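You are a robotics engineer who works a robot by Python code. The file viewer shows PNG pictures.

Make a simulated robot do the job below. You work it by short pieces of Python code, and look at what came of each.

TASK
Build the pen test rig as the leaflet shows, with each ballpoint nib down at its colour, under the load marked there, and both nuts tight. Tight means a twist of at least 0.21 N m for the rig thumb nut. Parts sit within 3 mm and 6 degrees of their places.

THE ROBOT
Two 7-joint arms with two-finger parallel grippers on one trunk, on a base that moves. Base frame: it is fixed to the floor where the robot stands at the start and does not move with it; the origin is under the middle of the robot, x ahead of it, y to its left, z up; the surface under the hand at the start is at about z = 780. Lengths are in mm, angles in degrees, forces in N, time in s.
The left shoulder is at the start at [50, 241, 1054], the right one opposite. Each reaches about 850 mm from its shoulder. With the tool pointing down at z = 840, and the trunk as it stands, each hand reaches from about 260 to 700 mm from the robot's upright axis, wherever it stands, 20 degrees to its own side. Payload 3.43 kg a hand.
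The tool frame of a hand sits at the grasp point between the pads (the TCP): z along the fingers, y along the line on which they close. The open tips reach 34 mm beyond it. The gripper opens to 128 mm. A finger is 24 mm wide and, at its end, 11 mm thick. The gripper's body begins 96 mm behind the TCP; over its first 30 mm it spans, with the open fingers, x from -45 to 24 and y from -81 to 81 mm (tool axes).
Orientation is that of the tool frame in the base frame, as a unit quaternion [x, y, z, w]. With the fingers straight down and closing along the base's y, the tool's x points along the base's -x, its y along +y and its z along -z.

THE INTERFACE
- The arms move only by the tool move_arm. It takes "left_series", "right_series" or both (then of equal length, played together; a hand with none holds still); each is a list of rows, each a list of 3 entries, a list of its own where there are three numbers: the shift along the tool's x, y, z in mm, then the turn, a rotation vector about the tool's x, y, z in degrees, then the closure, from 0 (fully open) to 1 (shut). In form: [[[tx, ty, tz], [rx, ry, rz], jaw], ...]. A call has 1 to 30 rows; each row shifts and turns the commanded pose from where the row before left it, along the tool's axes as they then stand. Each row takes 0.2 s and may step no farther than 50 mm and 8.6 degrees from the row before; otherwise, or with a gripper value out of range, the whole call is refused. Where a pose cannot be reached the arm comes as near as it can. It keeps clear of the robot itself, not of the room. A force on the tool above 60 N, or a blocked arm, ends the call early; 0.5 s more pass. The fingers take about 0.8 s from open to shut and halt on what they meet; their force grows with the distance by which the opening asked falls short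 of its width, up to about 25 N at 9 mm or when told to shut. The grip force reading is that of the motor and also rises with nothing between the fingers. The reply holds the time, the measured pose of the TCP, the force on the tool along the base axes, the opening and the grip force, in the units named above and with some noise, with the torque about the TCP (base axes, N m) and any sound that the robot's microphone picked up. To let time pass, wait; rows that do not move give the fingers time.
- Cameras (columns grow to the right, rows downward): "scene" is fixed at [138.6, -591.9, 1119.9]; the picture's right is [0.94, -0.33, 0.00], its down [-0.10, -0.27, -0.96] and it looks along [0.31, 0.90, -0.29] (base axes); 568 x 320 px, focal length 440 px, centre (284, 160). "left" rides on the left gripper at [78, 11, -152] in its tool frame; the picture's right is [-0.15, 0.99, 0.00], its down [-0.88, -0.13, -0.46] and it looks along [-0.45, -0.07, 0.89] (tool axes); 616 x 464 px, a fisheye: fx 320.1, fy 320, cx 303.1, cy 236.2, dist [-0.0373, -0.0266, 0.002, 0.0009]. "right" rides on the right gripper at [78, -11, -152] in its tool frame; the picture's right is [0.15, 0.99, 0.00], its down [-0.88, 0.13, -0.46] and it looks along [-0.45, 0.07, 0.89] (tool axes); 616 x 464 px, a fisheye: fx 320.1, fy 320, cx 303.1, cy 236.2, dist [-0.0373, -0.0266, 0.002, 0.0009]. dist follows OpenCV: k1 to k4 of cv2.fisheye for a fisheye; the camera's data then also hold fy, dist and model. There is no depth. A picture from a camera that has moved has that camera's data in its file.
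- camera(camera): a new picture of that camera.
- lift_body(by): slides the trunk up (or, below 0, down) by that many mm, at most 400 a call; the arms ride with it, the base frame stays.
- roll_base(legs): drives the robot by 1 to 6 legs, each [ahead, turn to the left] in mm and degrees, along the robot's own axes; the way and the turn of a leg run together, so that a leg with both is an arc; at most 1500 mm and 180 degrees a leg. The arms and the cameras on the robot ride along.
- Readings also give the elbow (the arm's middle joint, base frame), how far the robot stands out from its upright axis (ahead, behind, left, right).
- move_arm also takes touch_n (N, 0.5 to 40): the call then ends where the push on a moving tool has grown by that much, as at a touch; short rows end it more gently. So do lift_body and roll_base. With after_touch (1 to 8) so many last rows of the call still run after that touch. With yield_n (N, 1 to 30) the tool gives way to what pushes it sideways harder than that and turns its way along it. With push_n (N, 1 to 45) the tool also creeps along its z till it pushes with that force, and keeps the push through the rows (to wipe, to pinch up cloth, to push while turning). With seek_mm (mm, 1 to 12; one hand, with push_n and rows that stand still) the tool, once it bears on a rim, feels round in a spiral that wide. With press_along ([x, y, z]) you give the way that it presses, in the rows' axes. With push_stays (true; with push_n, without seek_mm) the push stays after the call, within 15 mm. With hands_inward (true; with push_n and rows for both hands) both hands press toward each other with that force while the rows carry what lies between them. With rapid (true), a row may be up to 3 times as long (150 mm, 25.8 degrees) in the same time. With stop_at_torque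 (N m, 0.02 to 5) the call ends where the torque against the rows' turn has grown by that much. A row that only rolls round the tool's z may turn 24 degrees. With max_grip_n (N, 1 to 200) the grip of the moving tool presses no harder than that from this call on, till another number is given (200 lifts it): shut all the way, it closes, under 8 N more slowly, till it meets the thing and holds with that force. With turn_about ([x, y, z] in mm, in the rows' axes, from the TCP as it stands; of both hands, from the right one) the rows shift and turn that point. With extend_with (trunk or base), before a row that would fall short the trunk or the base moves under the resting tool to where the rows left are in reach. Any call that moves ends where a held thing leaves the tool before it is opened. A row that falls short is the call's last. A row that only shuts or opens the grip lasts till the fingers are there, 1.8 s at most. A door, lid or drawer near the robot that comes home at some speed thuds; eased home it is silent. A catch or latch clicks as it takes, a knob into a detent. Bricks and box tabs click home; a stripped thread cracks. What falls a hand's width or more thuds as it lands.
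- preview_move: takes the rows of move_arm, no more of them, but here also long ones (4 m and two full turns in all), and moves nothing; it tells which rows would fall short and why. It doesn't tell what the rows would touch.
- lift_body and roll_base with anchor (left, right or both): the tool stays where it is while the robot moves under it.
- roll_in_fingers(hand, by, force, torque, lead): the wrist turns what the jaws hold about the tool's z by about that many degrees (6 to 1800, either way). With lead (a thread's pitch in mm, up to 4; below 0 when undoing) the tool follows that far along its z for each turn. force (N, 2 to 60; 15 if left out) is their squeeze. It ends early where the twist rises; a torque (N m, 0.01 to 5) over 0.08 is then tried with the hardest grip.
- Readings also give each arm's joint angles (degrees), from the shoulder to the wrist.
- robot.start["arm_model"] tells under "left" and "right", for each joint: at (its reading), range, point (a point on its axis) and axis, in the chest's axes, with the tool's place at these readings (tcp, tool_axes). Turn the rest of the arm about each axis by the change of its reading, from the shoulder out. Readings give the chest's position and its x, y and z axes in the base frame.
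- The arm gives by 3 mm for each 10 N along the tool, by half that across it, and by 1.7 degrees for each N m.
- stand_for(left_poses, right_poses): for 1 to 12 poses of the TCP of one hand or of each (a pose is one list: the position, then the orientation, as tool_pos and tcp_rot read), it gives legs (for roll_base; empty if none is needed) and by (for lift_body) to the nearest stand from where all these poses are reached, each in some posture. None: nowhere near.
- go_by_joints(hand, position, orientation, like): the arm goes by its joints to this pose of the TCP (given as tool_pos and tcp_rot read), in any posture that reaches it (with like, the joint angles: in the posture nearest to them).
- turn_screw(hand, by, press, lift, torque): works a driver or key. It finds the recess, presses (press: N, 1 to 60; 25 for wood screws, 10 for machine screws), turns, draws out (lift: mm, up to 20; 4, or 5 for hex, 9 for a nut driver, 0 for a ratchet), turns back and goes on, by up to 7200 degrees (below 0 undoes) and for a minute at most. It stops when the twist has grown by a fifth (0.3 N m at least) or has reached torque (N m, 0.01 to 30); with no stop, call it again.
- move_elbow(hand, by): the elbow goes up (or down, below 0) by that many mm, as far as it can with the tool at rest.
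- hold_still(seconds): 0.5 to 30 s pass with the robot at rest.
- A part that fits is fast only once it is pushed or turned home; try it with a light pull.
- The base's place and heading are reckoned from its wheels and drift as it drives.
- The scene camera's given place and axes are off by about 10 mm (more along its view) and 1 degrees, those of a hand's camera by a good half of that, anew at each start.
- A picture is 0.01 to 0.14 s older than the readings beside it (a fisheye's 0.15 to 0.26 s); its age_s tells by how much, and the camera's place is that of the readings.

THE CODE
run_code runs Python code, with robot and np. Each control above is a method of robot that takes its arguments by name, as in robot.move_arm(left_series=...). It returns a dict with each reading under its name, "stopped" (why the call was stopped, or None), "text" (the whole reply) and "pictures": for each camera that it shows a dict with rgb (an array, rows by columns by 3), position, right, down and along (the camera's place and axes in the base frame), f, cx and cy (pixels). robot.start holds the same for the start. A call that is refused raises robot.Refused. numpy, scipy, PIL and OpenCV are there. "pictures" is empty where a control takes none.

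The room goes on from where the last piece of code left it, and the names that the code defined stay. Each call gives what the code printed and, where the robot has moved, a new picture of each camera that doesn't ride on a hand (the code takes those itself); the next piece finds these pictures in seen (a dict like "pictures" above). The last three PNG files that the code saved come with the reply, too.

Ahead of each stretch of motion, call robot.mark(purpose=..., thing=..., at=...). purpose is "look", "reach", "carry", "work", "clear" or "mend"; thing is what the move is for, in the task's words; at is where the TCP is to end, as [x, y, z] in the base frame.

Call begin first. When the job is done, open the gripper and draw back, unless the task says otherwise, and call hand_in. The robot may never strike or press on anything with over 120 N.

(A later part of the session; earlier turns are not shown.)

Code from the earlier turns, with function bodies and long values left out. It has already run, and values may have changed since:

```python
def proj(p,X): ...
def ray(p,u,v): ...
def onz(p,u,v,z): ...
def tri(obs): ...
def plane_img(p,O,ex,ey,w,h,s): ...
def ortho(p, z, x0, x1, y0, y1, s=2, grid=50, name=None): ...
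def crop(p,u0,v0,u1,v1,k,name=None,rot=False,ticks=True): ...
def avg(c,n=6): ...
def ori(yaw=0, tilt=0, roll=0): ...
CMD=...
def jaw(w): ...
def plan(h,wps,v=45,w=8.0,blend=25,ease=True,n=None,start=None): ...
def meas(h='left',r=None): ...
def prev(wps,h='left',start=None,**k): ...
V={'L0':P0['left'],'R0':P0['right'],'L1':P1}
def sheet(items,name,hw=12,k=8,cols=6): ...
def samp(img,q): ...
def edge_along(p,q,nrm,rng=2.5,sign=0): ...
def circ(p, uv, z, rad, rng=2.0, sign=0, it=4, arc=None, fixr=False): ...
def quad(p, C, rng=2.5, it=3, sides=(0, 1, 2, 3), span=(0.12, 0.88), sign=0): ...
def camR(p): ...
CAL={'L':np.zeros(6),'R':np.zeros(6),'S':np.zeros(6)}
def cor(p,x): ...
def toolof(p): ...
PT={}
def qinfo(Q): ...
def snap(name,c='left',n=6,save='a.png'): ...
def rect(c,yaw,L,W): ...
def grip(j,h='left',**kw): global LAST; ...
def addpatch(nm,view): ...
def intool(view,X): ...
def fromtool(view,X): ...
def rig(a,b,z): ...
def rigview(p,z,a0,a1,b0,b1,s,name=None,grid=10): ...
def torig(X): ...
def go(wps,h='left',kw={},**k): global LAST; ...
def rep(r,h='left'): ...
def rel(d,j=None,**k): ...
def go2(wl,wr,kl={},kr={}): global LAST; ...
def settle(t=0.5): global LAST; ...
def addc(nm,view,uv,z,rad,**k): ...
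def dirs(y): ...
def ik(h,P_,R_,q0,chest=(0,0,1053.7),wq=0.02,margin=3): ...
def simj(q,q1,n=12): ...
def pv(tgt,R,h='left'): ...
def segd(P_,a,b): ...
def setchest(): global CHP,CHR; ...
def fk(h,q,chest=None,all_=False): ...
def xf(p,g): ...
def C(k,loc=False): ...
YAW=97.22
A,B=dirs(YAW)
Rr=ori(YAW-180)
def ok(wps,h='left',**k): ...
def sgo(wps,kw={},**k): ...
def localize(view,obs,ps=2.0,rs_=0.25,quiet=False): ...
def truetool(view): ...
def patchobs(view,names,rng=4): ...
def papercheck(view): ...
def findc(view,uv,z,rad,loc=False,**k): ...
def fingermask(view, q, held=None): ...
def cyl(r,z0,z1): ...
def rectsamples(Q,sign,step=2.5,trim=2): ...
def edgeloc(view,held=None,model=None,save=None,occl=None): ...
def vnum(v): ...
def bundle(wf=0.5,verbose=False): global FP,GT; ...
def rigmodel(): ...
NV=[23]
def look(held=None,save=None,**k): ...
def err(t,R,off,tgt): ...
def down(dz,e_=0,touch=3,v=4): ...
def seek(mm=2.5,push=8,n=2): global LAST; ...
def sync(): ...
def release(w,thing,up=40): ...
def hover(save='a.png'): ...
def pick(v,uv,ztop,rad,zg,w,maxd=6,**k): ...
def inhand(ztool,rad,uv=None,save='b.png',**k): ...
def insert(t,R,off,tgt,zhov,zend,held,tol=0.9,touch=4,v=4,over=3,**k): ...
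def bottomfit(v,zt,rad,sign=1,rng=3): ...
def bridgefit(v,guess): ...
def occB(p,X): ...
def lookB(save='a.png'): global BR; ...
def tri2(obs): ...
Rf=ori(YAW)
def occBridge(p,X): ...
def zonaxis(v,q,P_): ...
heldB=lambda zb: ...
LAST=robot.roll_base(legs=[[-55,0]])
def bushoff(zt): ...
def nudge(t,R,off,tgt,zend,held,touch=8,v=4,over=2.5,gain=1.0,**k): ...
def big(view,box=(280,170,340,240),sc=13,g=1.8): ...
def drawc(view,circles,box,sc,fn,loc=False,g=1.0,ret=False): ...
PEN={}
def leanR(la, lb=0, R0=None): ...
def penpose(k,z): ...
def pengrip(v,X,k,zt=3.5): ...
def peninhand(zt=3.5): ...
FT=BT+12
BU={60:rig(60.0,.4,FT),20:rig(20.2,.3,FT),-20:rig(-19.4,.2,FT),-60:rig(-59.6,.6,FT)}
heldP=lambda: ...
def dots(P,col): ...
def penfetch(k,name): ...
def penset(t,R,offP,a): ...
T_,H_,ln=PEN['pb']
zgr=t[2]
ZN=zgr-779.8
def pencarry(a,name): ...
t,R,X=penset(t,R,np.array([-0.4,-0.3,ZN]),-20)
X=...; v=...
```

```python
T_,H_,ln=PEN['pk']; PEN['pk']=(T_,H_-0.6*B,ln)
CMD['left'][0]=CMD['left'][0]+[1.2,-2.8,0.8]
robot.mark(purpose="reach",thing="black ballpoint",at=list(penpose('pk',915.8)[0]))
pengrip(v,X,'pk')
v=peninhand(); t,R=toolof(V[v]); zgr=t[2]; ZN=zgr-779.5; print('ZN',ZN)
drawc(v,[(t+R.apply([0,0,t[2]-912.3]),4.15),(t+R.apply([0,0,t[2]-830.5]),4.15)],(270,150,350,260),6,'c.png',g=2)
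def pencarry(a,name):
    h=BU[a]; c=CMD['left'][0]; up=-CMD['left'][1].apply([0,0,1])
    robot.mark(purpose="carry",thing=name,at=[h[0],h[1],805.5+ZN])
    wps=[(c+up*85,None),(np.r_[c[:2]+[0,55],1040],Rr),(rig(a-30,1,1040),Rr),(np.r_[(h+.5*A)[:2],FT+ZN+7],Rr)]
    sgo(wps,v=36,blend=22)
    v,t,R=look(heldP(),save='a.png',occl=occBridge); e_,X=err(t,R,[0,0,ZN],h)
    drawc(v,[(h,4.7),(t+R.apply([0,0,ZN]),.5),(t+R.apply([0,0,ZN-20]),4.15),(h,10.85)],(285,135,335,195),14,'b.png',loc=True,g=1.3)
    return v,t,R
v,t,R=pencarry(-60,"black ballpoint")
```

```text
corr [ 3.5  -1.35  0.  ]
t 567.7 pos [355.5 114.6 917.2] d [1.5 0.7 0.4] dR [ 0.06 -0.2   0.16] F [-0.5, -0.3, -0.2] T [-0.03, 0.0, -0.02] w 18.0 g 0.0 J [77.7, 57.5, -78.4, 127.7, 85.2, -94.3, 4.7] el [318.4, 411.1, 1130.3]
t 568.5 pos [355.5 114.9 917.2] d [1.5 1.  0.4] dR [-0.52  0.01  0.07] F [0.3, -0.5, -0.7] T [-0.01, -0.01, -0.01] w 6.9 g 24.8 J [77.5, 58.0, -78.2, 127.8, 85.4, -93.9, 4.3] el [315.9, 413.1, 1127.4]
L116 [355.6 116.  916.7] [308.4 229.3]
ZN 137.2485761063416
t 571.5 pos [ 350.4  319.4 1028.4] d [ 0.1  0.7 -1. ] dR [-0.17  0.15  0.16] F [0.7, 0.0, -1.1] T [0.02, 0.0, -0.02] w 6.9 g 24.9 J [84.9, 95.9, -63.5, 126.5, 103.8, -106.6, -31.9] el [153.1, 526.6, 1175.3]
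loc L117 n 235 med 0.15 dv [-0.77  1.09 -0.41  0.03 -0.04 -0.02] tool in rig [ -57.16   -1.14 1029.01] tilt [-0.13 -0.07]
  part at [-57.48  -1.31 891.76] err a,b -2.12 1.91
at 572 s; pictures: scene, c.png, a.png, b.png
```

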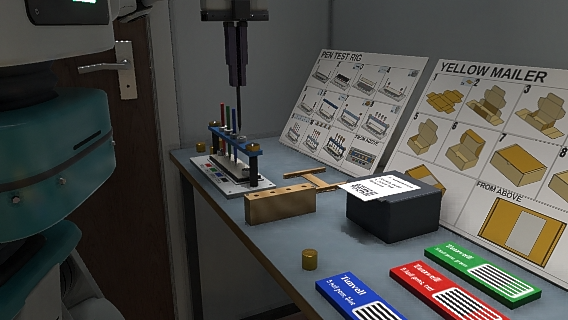

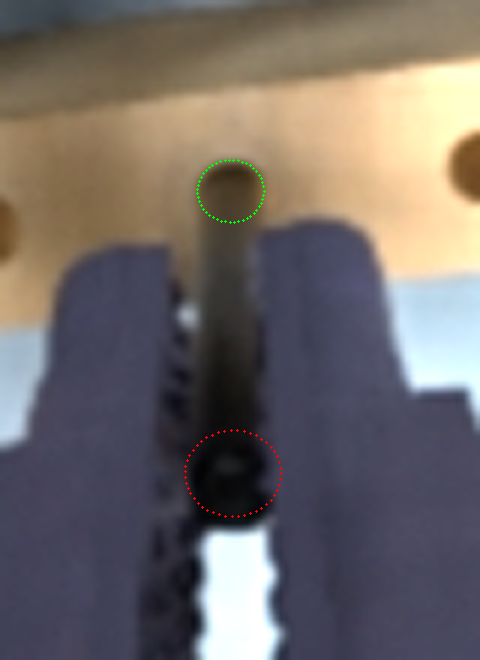

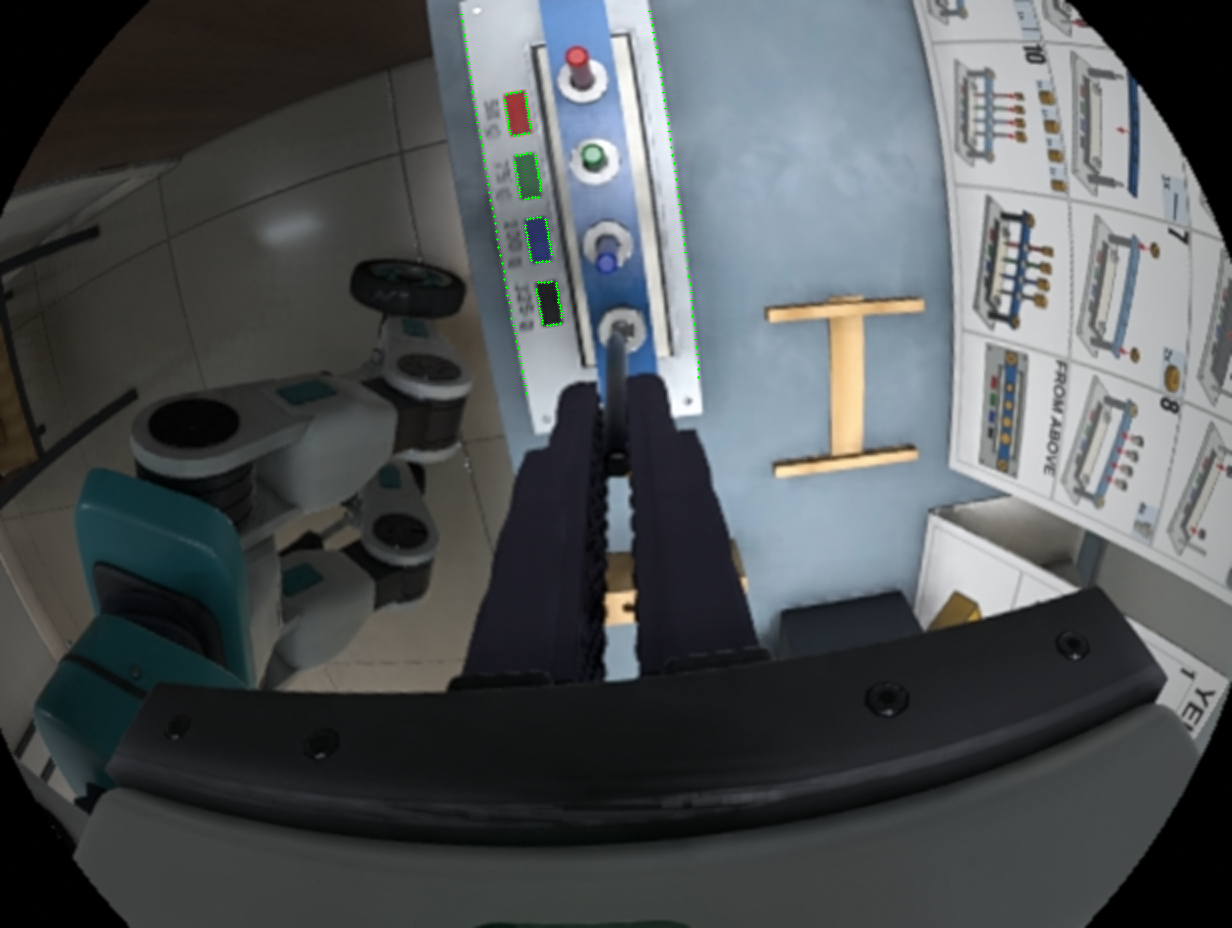

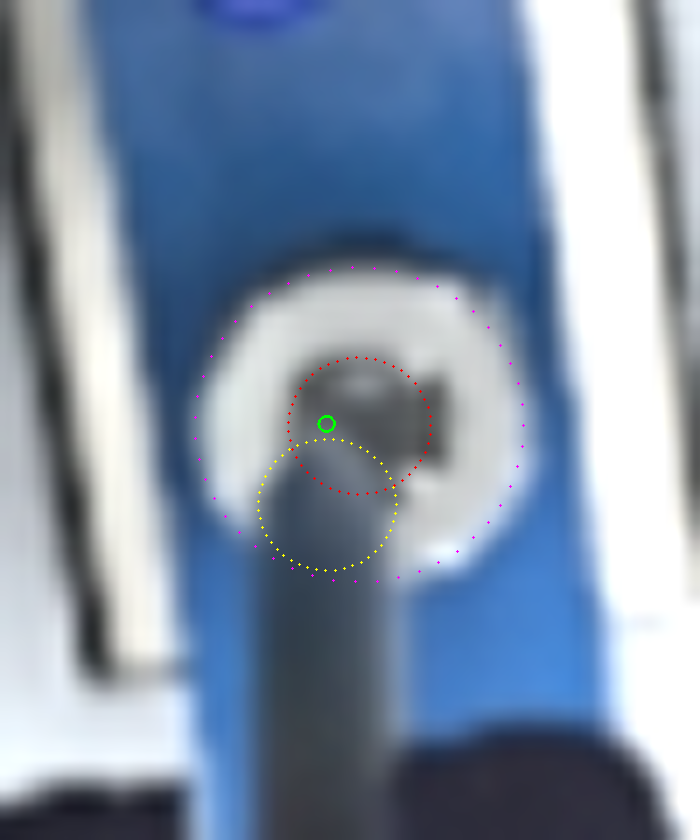

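```python
ZN=136.0
t,R,X=penset(t,R,np.array([-0.8,-0.3,ZN]),-60)
```

```text
part at [-58.28  -1.61 893.01] err a,b -1.32 2.21
t 576.5 pos [353.6 318.6 942.9] d [0.9 0.9 0. ] dR [-0.39 -0.27  0.24] F [0.3, -0.9, 0.7] T [0.0, -0.03, -0.03] w 6.9 g 24.9 J [75.0, 99.1, -73.0, 129.8, 93.1, -89.8, -33.5] el [142.4, 533.7, 1177.8]
  | stopped in row 19 (left hand): the force on the tool changed by as much as was asked; the commanded pose now lies on the row's line, as far along as the tool got
loc L118 n 220 med 0.12 dv [-1.26  1.16 -0.04  0.03 -0.01  0.02] tool in rig [-58.93   1.65 943.45] tilt [-0.21  0.33]
  part at [-60.24   2.13 807.45] err a,b 0.64 -1.53
[-0.02, -0.35, 0.3]
at 577 s; pictures: scene, a.png
```

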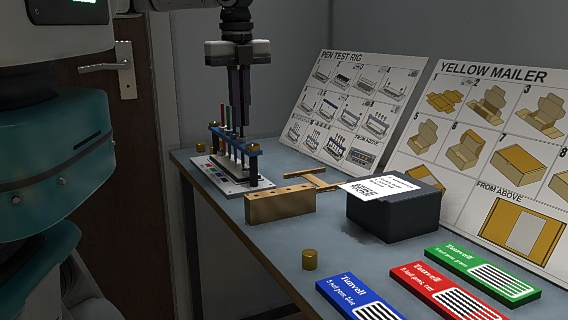

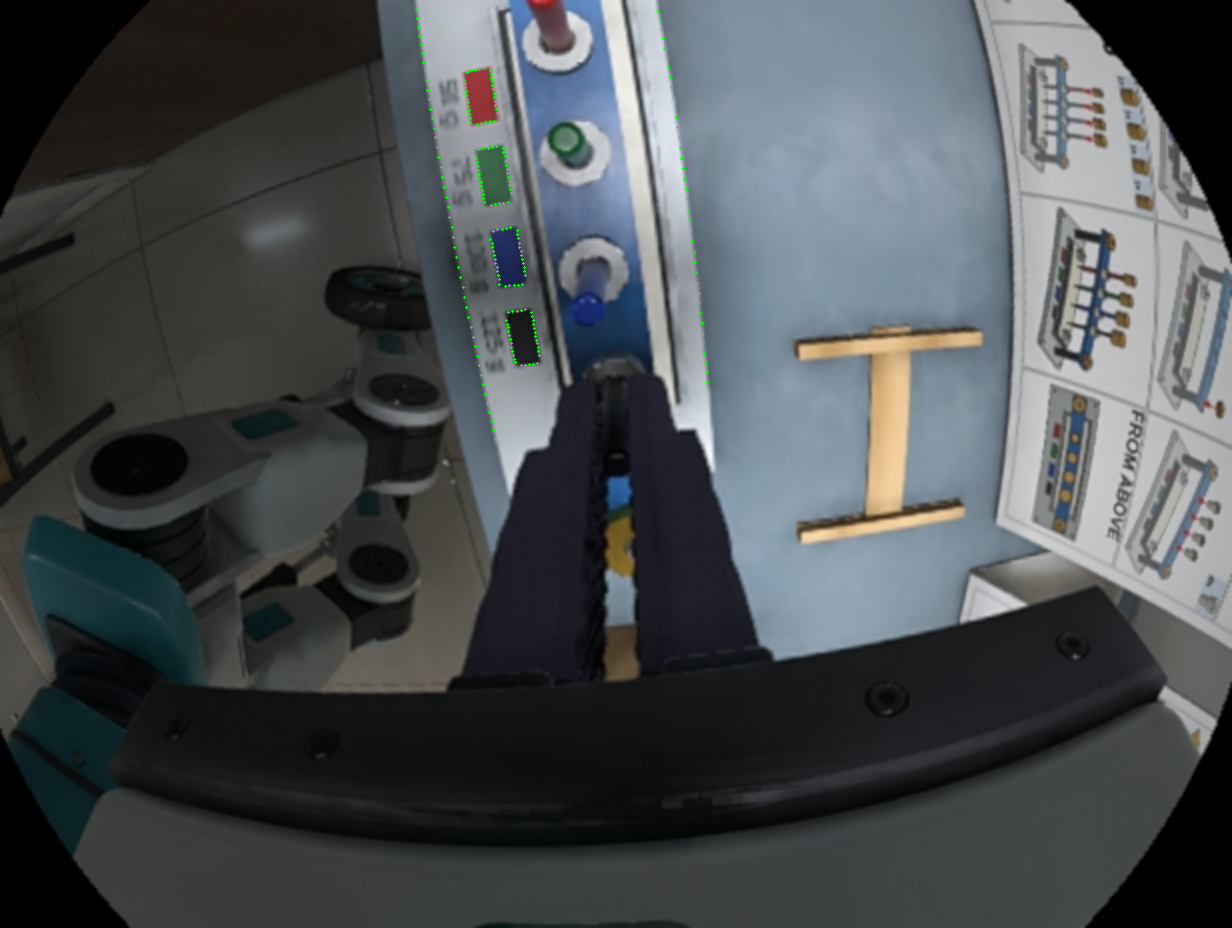

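```python
release(24,"black ballpoint",16)
v=hover(); t,R=edgeloc(v,held=heldP(),occl=occBridge)
res={}
for a,views in ((60,['L109','L110','L113','L114','L117']),(20,['L113','L114','L117','L118',v]),(-20,['L117','L118',v]),(-60,[v])):
    obs=[]
    for k in views:
        p=C(k,True)
        try:
            q_,r_,e_=circ(p,proj(p,rig(a+.3,.4,937.5)),937.5,4.15,rng=3.5)
            print(a,k,q_.round(1),round(r_,2),round(e_,2),torig(onz(p,*q_,937.5)).round(2)); obs.append((p,*q_))
        except Exception as ex: print(a,k,ex)
    if len(obs)>2: X,e=tri(obs); print('  tri',torig(X),e)
b=PT['w75']; c=CMD['left'][0]
wps=[(c-32*A+[0,0,12],None,None),(np.r_[356,60,925],Rr,jaw(42)),(np.r_[b[:2]+[0,12],885],Rr,jaw(42)),(np.r_[b[:2],850],Rr,jaw(42))]
print(ok(wps,v=42,blend=15))
```

```text
t 577.8 pos [352.4 317.  943.2] d [-0.3 -0.7  0.3] dR [-0.39 -0.27  0.24] F [0.4, 0.3, -0.4] T [0.0, 0.04, 0.01] w 24.2 g 0.0 J [75.0, 99.0, -73.0, 129.9, 93.1, -89.8, -33.4] el [142.4, 533.7, 1177.8]
L119 [353.  318.6 942.3]
loc L119 n 211 med 0.12 dv [-1.14  1.   -0.89  0.07 -0.01  0.01] tool in rig [-59.69   1.99 943.5 ] tilt [-0.18  0.27]
60 L109 [300.3 125.1] 2.69 0.09 [ 60.51   1.51 937.5 ]
60 L110 [299.9 153.8] 4.3 0.12 [ 60.55   1.28 937.5 ]
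60 L113 [292.8  72. ] 3.45 0.42 [ 62.03   1.88 937.5 ]
60 L114 [287.7  75. ] 4.09 0.12 [ 61.17   1.27 937.5 ]
60 L117 [288.   27.8] 4.32 0.2 [ 61.4    1.02 937.5 ]
  tri [ 61.17   1.51 940.38] [array([-0.2, -0.4]), array([0.2, 0. ]), array([-0.5,  1. ]), array([ 0.2, -0.3]), array([ 0.5, -0.5])]
20 L113 [300.6 124.4] 2.62 0.08 [ 21.86   1.67 937.5 ]
20 L114 [300.5 155.8] 4.21 0.13 [ 21.89   1.35 937.5 ]
20 L117 [296.6  78.8] 5.17 0.46 [ 20.61   1.35 937.5 ]
20 L118 [281.5  67.8] 3.57 0.24 [2.302e+01 6.400e-01 9.375e+02]
20 L119 [281.9  67.9] 4.15 0.07 [ 22.17   1.17 937.5 ]
  tri [ 21.95   1.3  938.77] [array([-0.6,  0.2]), array([-0.2,  0.5]), array([-0.4, -1.8]), array([1.6, 1.8]), array([0.2, 0.2])]
-20 L117 [302.9 131.3] 2.75 0.17 [-1.955e+01  2.000e-01  9.375e+02]
-20 L118 [294.9 154.3] 3.52 0.22 [-1.965e+01  5.400e-01  9.375e+02]
-20 L119 [292.1 153.4] 3.46 0.25 [-1.980e+01 -3.900e-01  9.375e+02]
  tri [-1.8960e+01  3.3000e-01  9.4121e+02] [array([-0. , -0.1]), array([-0.9,  0.4]), array([ 0.9, -0.3])]
-60 L119 [304.  229.4] 4.08 0.12 [-6.062e+01 -4.000e-01  9.375e+02]
True
at 578 s; pictures: scene, a.png
```

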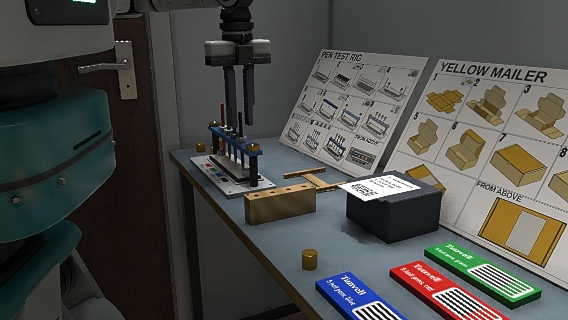

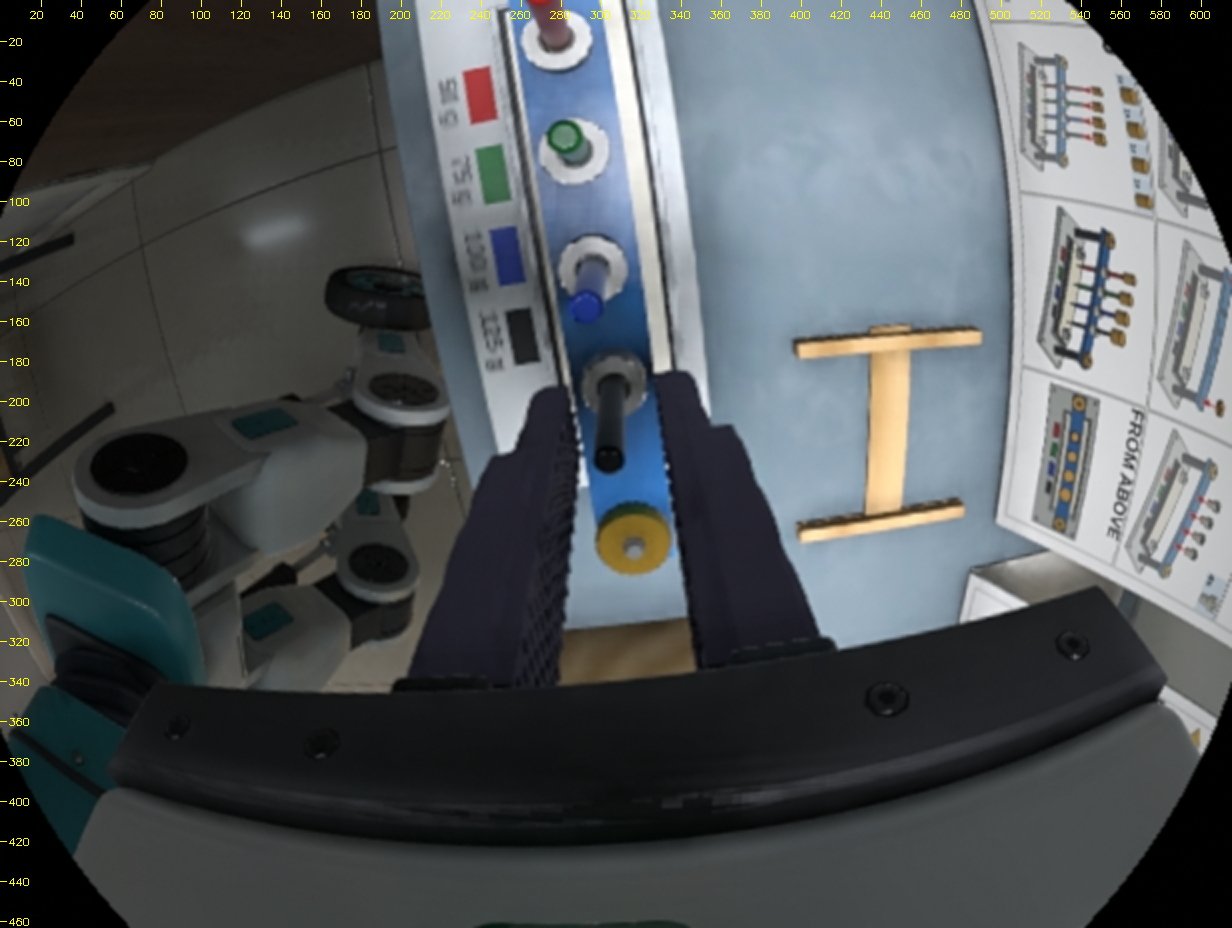

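```python
PTOP={60:rig(61.0,1.3,938.5),20:rig(22.0,1.3,938.5),-20:rig(-19.5,.2,938.5),-60:rig(-60.3,-.4,938.5)}
robot.mark(purpose="reach",thing="75 g weight",at=[b[0],b[1],819])
sgo(wps,v=42,blend=15)
v=hover(); X,q=findc(v,proj(C(v),b),804,11,rng=5)
drawc(v,[(X,11),(X-[0,0,23.5],11)],(270,160,350,240),10,'b.png',g=1.5)
```

```text
t 581.2 pos [352.2 -67.6 852.1] d [-0.7  0.1  2.1] dR [-0.5   0.13  0.16] F [0.5, 0.8, -0.7] T [0.01, 0.01, 0.03] w 42.3 g 0.1 J [72.7, 21.7, -83.3, 101.9, 74.3, -93.1, 14.2] el [367.2, 234.7, 1076.8]
L120 [353.9 -64.3 851.3]
circle [307.1 201.8] r 10.89 e 0.28 [353.25 -66.15 804.  ] tool [-1.5  -0.87 47.31]
at 582 s; pictures: scene, a.png, b.png
```

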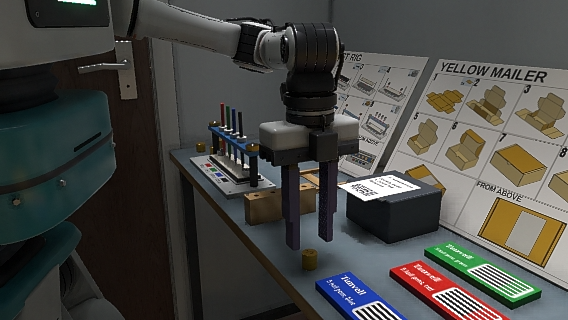

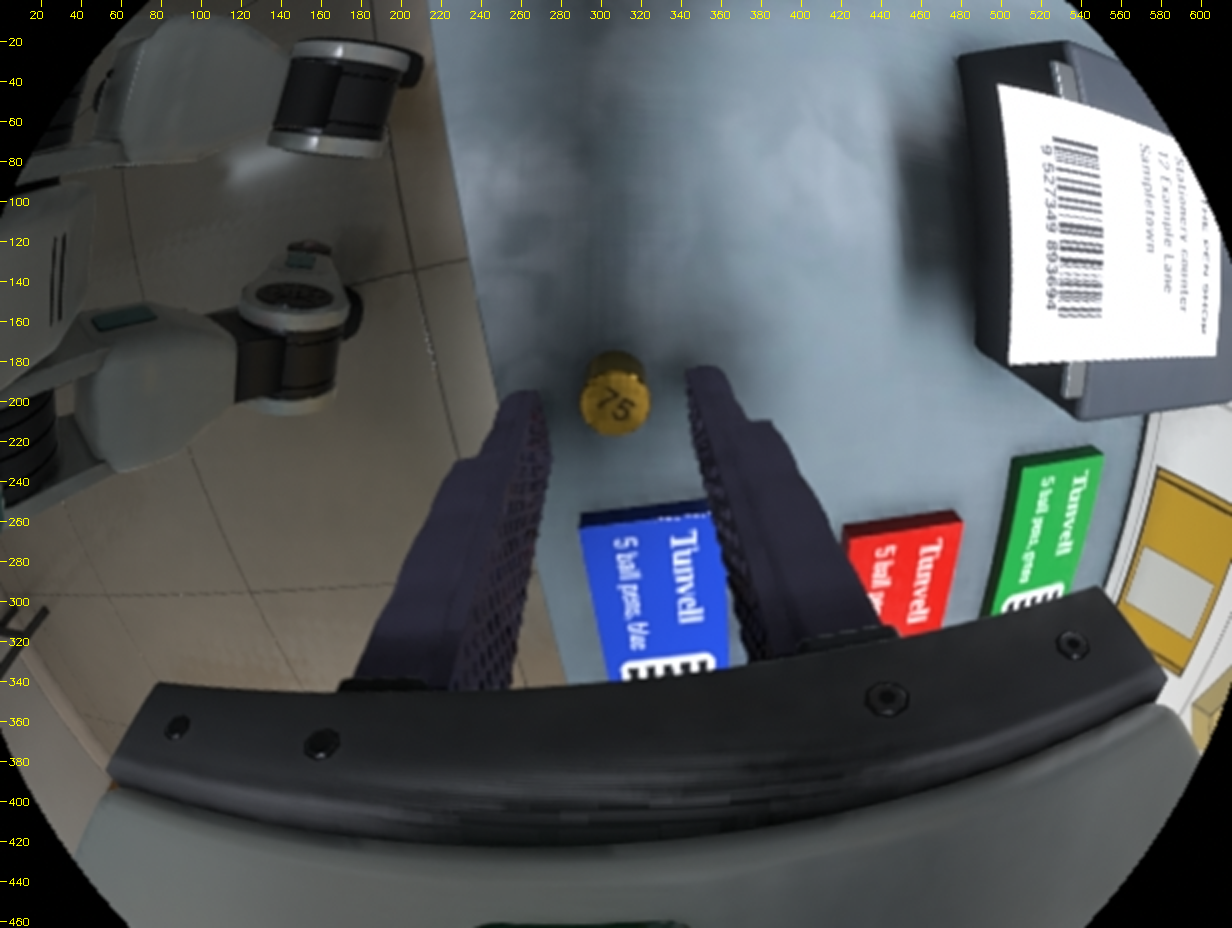

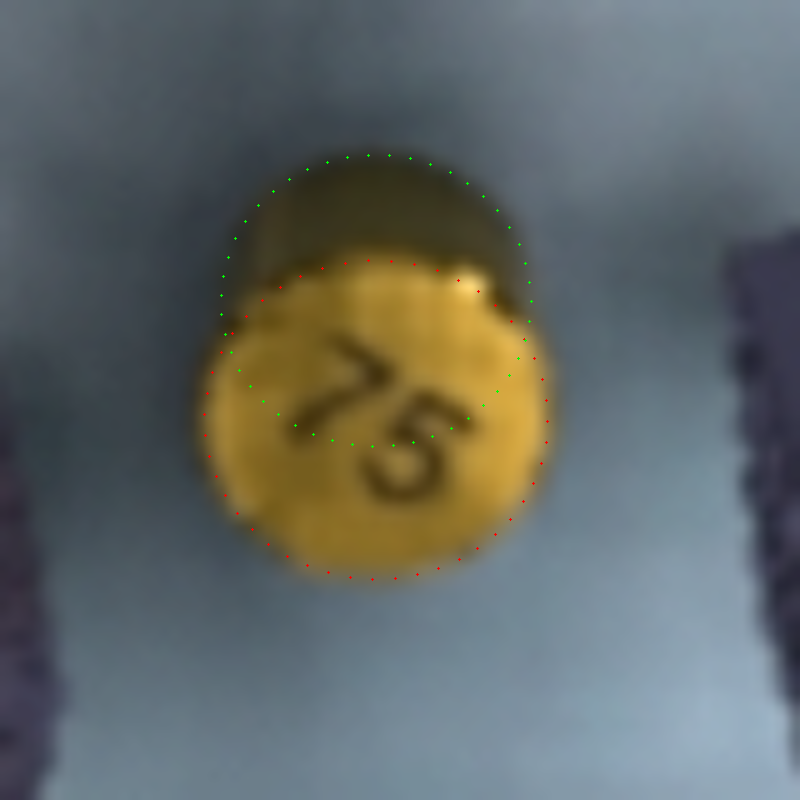

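```python
robot.mark(purpose="reach",thing="75 g weight",at=[353.2,-66.2,818.5])
pick(v,q,804,11,817.6,34,rng=3)
settle(); vv='L%d'%NV[0]; NV[0]+=1; snap(vv,save=None); zg=(toolof(V[vv])[0][2]+meas()[0][2])/2
ZW=zg-780.3; print('ZW',ZW)
def wfit(v,zt,rad,fn='c.png'):
    p=cor(V[v],CAL['L']); t,R=toolof(V[v]); X=t+R.apply([0,0,zt]); a0=np.degrees(np.arctan2(*R.apply([-1,0,0])[[1,0]]))
    out=[]
    for arc,z_ in (((a0-55,a0+56),zt),((a0+125,a0+236),zt),((a0+125,a0+236),zt+23.5)):
        X=t+R.apply([0,0,z_]); q_,r_,e_=circ(p,proj(p,X),X[2],rad,sign=0,arc=arc,fixr=True,rng=3); o=R.inv().apply(onz(p,*q_,X[2])-t); out.append(o); print(' ',o.round(2),round(e_,2))
    o=(out[0]+out[1])/2
    if fn: drawc(v,[(t+R.apply(o),rad),(t+R.apply(o+[0,0,23.5]),rad)],(268,170,348,255),9,fn,g=2)
    return o,out
o,out=wfit(vv,ZW-23.5,11.0)
h=PTOP[20]; c=CMD['left'][0]
robot.mark(purpose="carry",thing="75 g weight",at=[h[0],h[1],h[2]+ZW-8])
wps=[(c+[0,4,50],None),(np.r_[356,90,950],None),(rig(-100,2,998),None),(rig(0,1.3,998),None),(np.r_[h[:2],h[2]+ZW+8],None)]
sgo(wps,v=42,blend=25)
heldW=lambda r: cyl(r+1.5,ZW-25,ZW+1)
v,t,R=look(heldW(11),save='a.png',occl=occBridge)
o2,out=wfit(v,ZW-23.5,11.0,'b.png')
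e_,X=err(t,R,np.r_[o2[:2],ZW],h)
```

```text
circle [307.1 201.8] r 10.89 e 0.27 [353.25 -66.16 804.  ] tool [-1.51 -0.87 47.31]
offset [-0.6 -1.9  0. ]
t 583.1 pos [352.  -70.3 820.6] d [-0.3 -0.8  3. ] dR [-0.41  0.06  0.24] F [-0.2, -0.9, -0.1] T [0.01, 0.01, -0.03] w 34.1 g 0.0 J [70.4, 20.9, -86.3, 99.7, 71.4, -89.3, 13.6] el [367.6, 232.2, 1065.5]
t 583.8 pos [351.9 -70.3 820.5] d [-0.4 -0.8  2.9] dR [-0.41  0.06  0.24] F [-0.7, 0.4, 0.3] T [-0.06, 0.01, -0.01] w 22.5 g 25.0 J [70.4, 20.9, -86.3, 99.7, 71.4, -89.3, 13.6] el [367.6, 232.2, 1065.5]
ZW 39.39666856444592
  [ 1.99 -0.31 15.89] 0.14
  [ 2.08  0.66 15.88] 0.23
  [ 2.33 -0.18 39.38] 0.15
t 587.8 pos [339.1 401.5 986.4] d [-1.7  2.2  0.5] dR [-0.15 -0.17  0.16] F [0.2, 0.0, -0.7] T [-0.01, 0.02, 0.01] w 22.4 g 24.7 J [78.7, 111.3, -69.5, 123.5, 99.0, -95.8, -51.3] el [75.1, 539.6, 1186.5]
loc L122 n 148 med 0.13 dv [-0.98  1.99  1.45 -0.05 -0.01 -0.05] tool in rig [ 2.4600e+01 -6.5000e-01  9.8651e+02] tilt [-0.19  0.12]
  [ 1.96 -0.04 15.89] 0.21
  [ 2.51  0.04 15.89] 0.1
  [ 2.23 -0.09 39.39] 0.16
  part at [ 2.670e+01 -5.700e-01  9.471e+02] err a,b -4.7 1.87
at 588 s; pictures: scene, c.png, a.png, b.png
```

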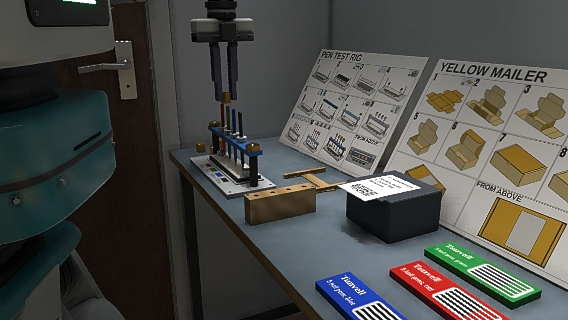

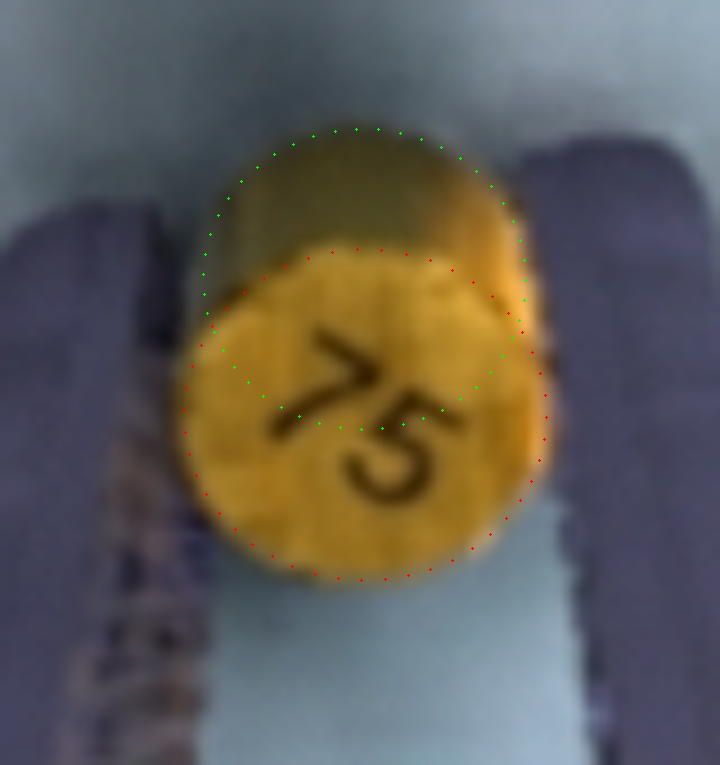

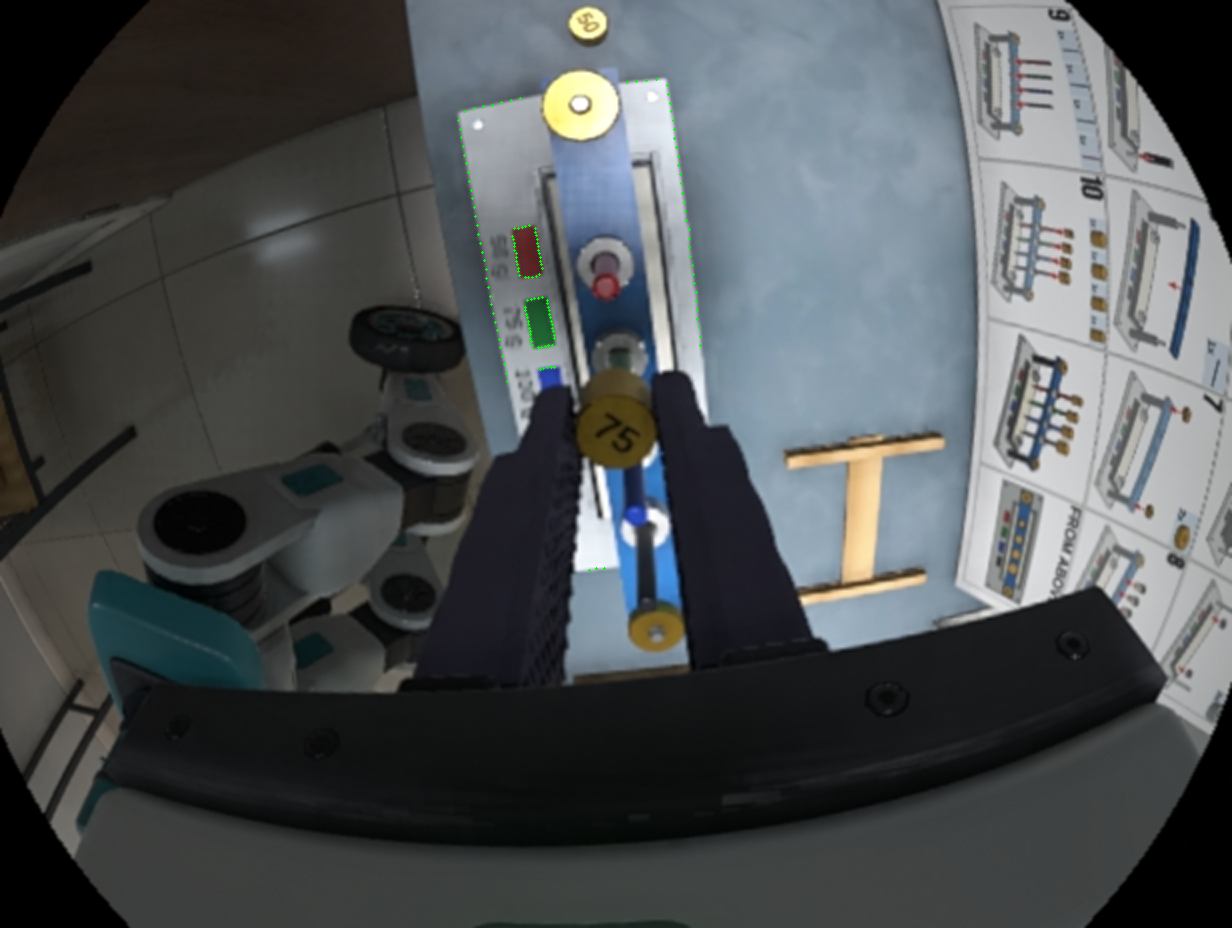

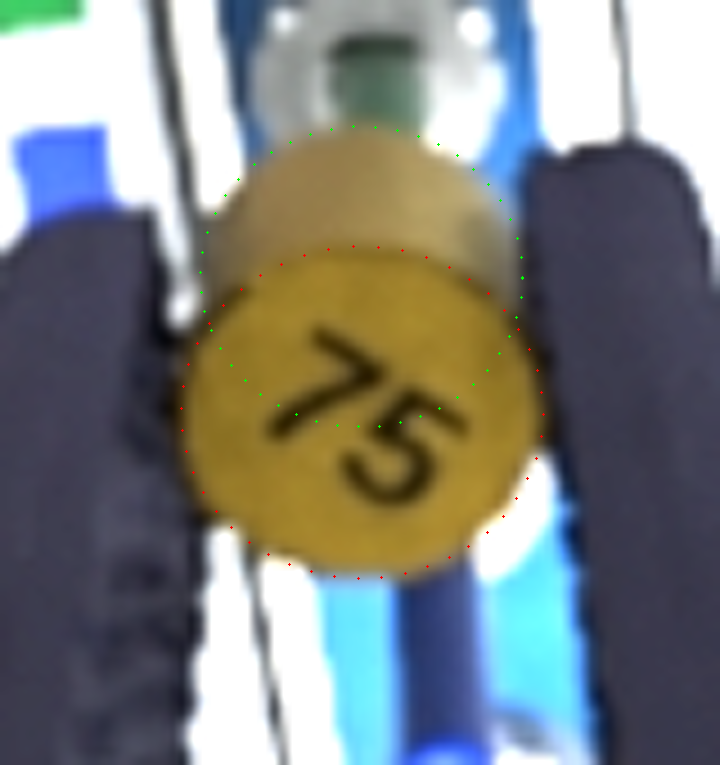

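```python
def pentop(v,a,z=938.5):
    p=C(v,True); q_,r_,e_=circ(p,proj(p,PTOP[a]),z,4.15,rng=2.0,fixr=True); X=onz(p,*q_,z); print('pen',a,torig(X),round(e_,2)); return X
pentop(v,60); pentop(v,-20)
offW=np.array([1.9,-0.1,ZW])
e_,X=err(t,R,offW,h)
rel(e_*.85-[0,0,X[2]-h[2]-4],n=3,ease=False)
v,t,R=look(heldW(11),occl=occBridge); e_,X=err(t,R,offW,h); pentop(v,60)
drawc(v,[(h,4.15),(BU[20],4.7),(t+R.apply(offW),11.3),(PTOP[60],4.15)],(275,125,345,240),8,'c.png',loc=True,g=1.3)
```

```text
pen 60 [ 61.26   1.17 938.5 ] 0.18
pen -20 [-2.000e+01  3.200e-01  9.385e+02] 0.35
  part at [ 2.636e+01 -6.700e-01  9.471e+02] err a,b -4.36 1.97
t 589.1 pos [342.8 396.1 981.9] d [-0.2  0.3  0.6] dR [-0.24 -0.1   0.16] F [-0.4, 0.1, -1.8] T [0.02, 0.05, 0.01] w 22.4 g 25.2 J [78.3, 110.4, -70.0, 123.6, 98.5, -95.0, -50.4] el [75.9, 539.5, 1186.6]
loc L123 n 153 med 0.13 dv [-2.65  0.69 -0.07 -0.01 -0.07 -0.02] tool in rig [ 19.72   1.78 981.96] tilt [-0.2   0.14]
  part at [ 21.48   1.78 942.56] err a,b 0.52 -0.48
pen 60 [ 62.4    1.33 938.5 ] 0.35
at 590 s; pictures: scene, c.png
```

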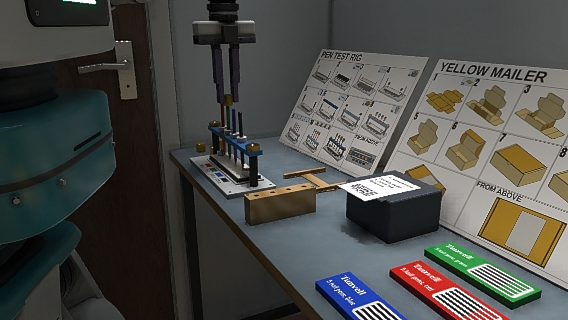

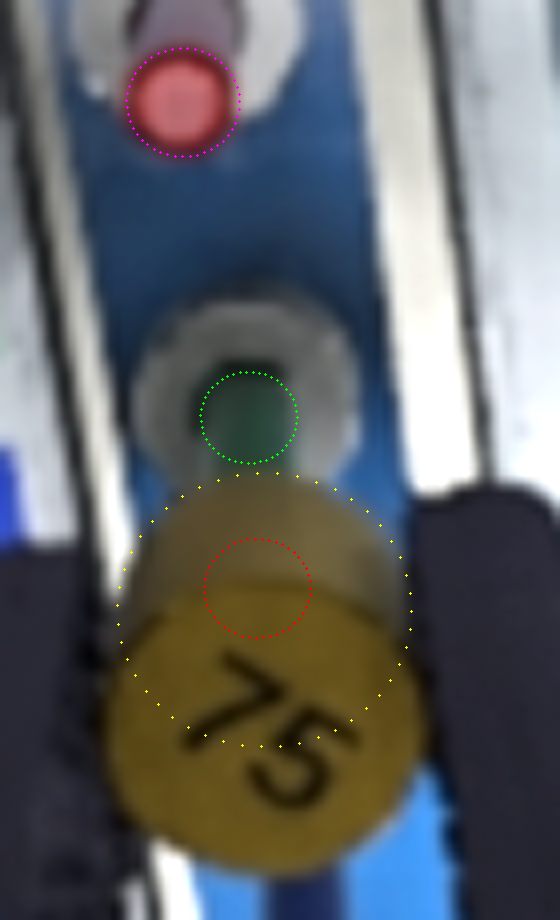

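```python
down(X[2]-h[2]+17,e_*.8,touch=3.5,v=3)
v,t,R=look(heldW(11),save='a.png',occl=occBridge); e_,X=err(t,R,offW,h); print(LAST['left_mean force'])
ps=snap('S23','scene',n=16,save=None); crop(V['S23'],195,70,275,160,9,'b.png')
```

```text
t 591.8 pos [341.1 395.5 966.6] d [-1.4 -0.7  0. ] dR [-0.24 -0.1   0.07] F [0.1, 0.1, 0.5] T [0.02, -0.04, 0.01] w 22.4 g 25.1 J [77.0, 110.9, -72.3, 124.4, 97.0, -91.7, -50.4] el [76.1, 540.9, 1188.7]
  | stopped in row 8 (left hand): the force on the tool changed by as much as was asked; the commanded pose now lies on the row's line, as far along as the tool got
loc L124 n 149 med 0.13 dv [-2.12  1.36 -0.79  0.02 -0.07 -0.01] tool in rig [1.9100e+01 9.3000e-01 9.6613e+02] tilt [-0.14  0.14]
  part at [2.0910e+01 9.2000e-01 9.2673e+02] err a,b 1.09 0.38
[0.09, -0.4, 0.22]
at 592 s; pictures: scene, a.png, b.png
```

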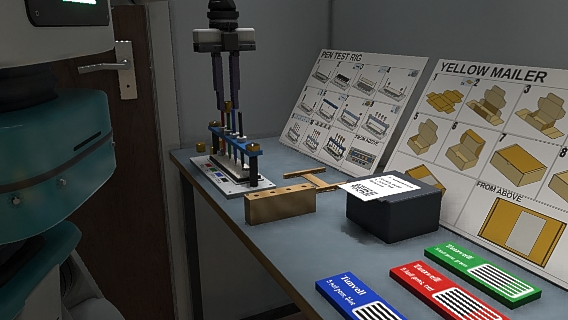

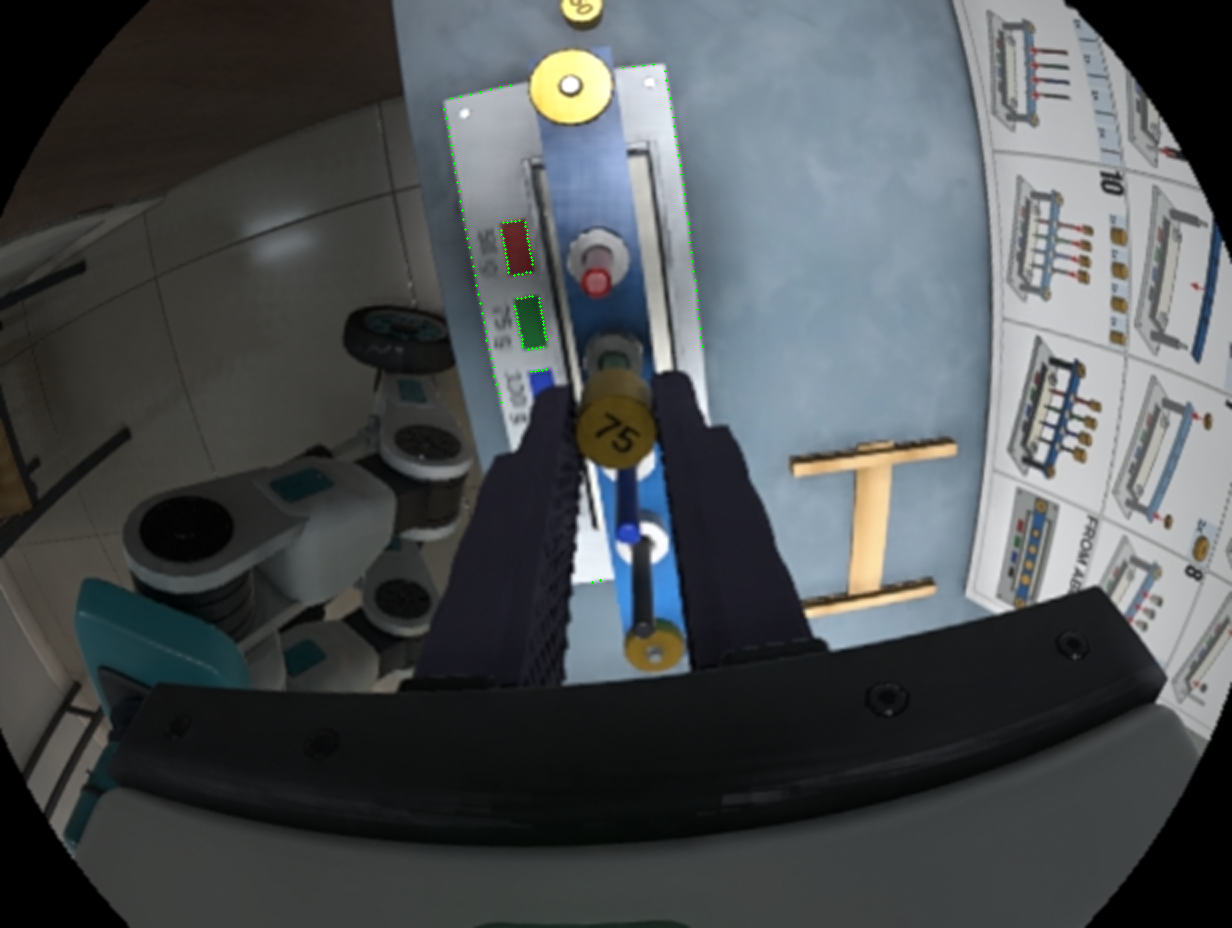

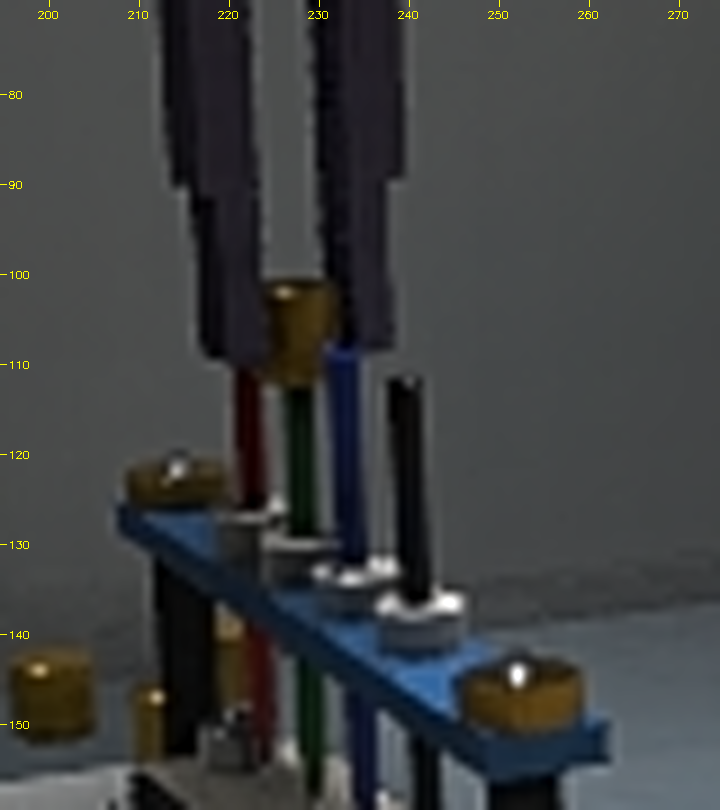

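```python
release(40,"75 g weight",34)
c=CMD['left'][0]; b=PT['w125']
robot.mark(purpose="reach",thing="125 g weight",at=[b[0],b[1],819])
wps=[(c+[0,0,36],None,None),(rig(60,8,1008),ori(YAW-180+60),jaw(46)),(rig(150,26,990),Rf,jaw(46)),(rig(205,37,930),Rf,jaw(46))]
sgo(wps,v=30,w=14,blend=14,kw=dict(rapid=True))
v=hover(); t,R=edgeloc(v,held=None,occl=occBridge)
```

```text
t 593.1 pos [341.1 395.6 966.7] d [-1.4 -0.6  0.1] dR [-0.24 -0.1   0.07] F [-0.9, 0.5, -0.5] T [0.03, 0.01, 0.01] w 40.0 g 0.1 J [77.0, 110.9, -72.3, 124.4, 97.0, -91.7, -50.4] el [76.1, 540.9, 1188.7]
t 597.4 pos [353.2 585.9 927.9] d [-0.   0.6 -2.1] dR [-0.16 -0.01 -0.09] F [0.4, 0.6, -0.2] T [-0.02, 0.0, -0.01] w 45.8 g 0.1 J [69.0, 115.1, -79.9, 91.4, 98.9, -80.9, 91.4] el [59.3, 539.7, 1208.8]
L125 [353.2 586.6 927.3]
loc L125 n 54 med 0.16 dv [ 1.87  0.92 -1.63 -0.04  0.02  0.09] tool in rig [206.7   35.21 929.2 ] tilt [-0.23 -0.04]
at 598 s; pictures: scene, a.png
```

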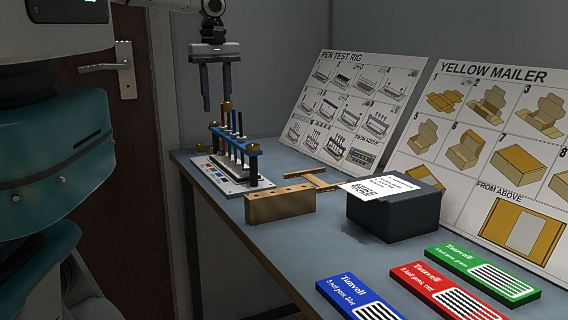

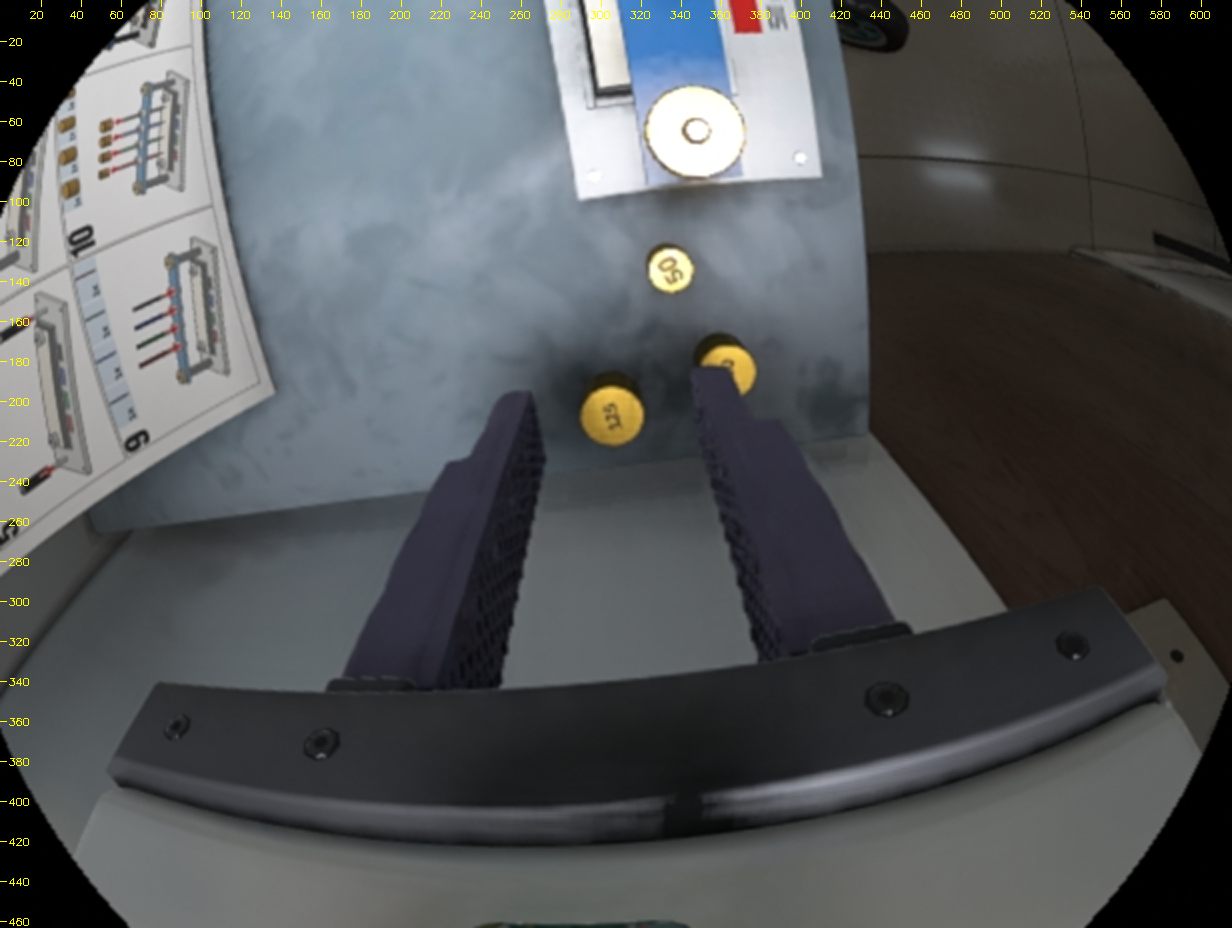

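```python
X,q=findc(v,proj(C(v),b),804,14.2,rng=5)
p=C(v,True); print('wall',torig(onz(p,305,237,780.5)),torig(onz(p,150,260,780.5)))
WX={}
for k,r in (('w50',9.5),):
    WX[k],_=findc(v,proj(C(v),PT[k]),804,r,rng=5)
tt,_=toolof(V[v]); c=CMD['left'][0]+(X-tt); c[2]=851
sgo([(c+[0,-4,30],None),(c+[0,-1,0],None)],v=26,blend=12)
v=hover(); X,q=findc(v,proj(C(v),X),804,14.2,rng=5)
drawc(v,[(X,14.2),(X-[0,0,23.5],14.2)],(268,160,348,240),10,'b.png',g=1.5)
```

```text
circle [305.7 207.8] r 14.0 e 0.13 [355.87 622.35 804.  ] tool [-35.78  -7.14 123.1 ]
wall [283.95  49.3  780.5 ] [288.07 235.87 780.5 ]
circle [334.9 134.6] r 9.2 e 0.15 [330.03 556.01 804.  ] tool [ 26.81  26.78 123.4 ]
t 599.3 pos [356.4 620.7 847.9] d [ 0.5  0.6 -3.1] dR [-0.08 -0.09 -0.09] F [-0.6, 0.0, -0.1] T [-0.03, 0.03, -0.02] w 45.8 g 0.0 J [68.6, 109.3, -93.2, 80.7, 101.6, -68.2, 84.0] el [85.1, 539.1, 1189.9]
L126 [356.5 621.4 848.8]
circle [310.3 203.2] r 14.04 e 0.1 [355.21 622.87 804.  ] tool [-1.8   1.09 44.78]
at 600 s; pictures: scene, a.png, b.png
```

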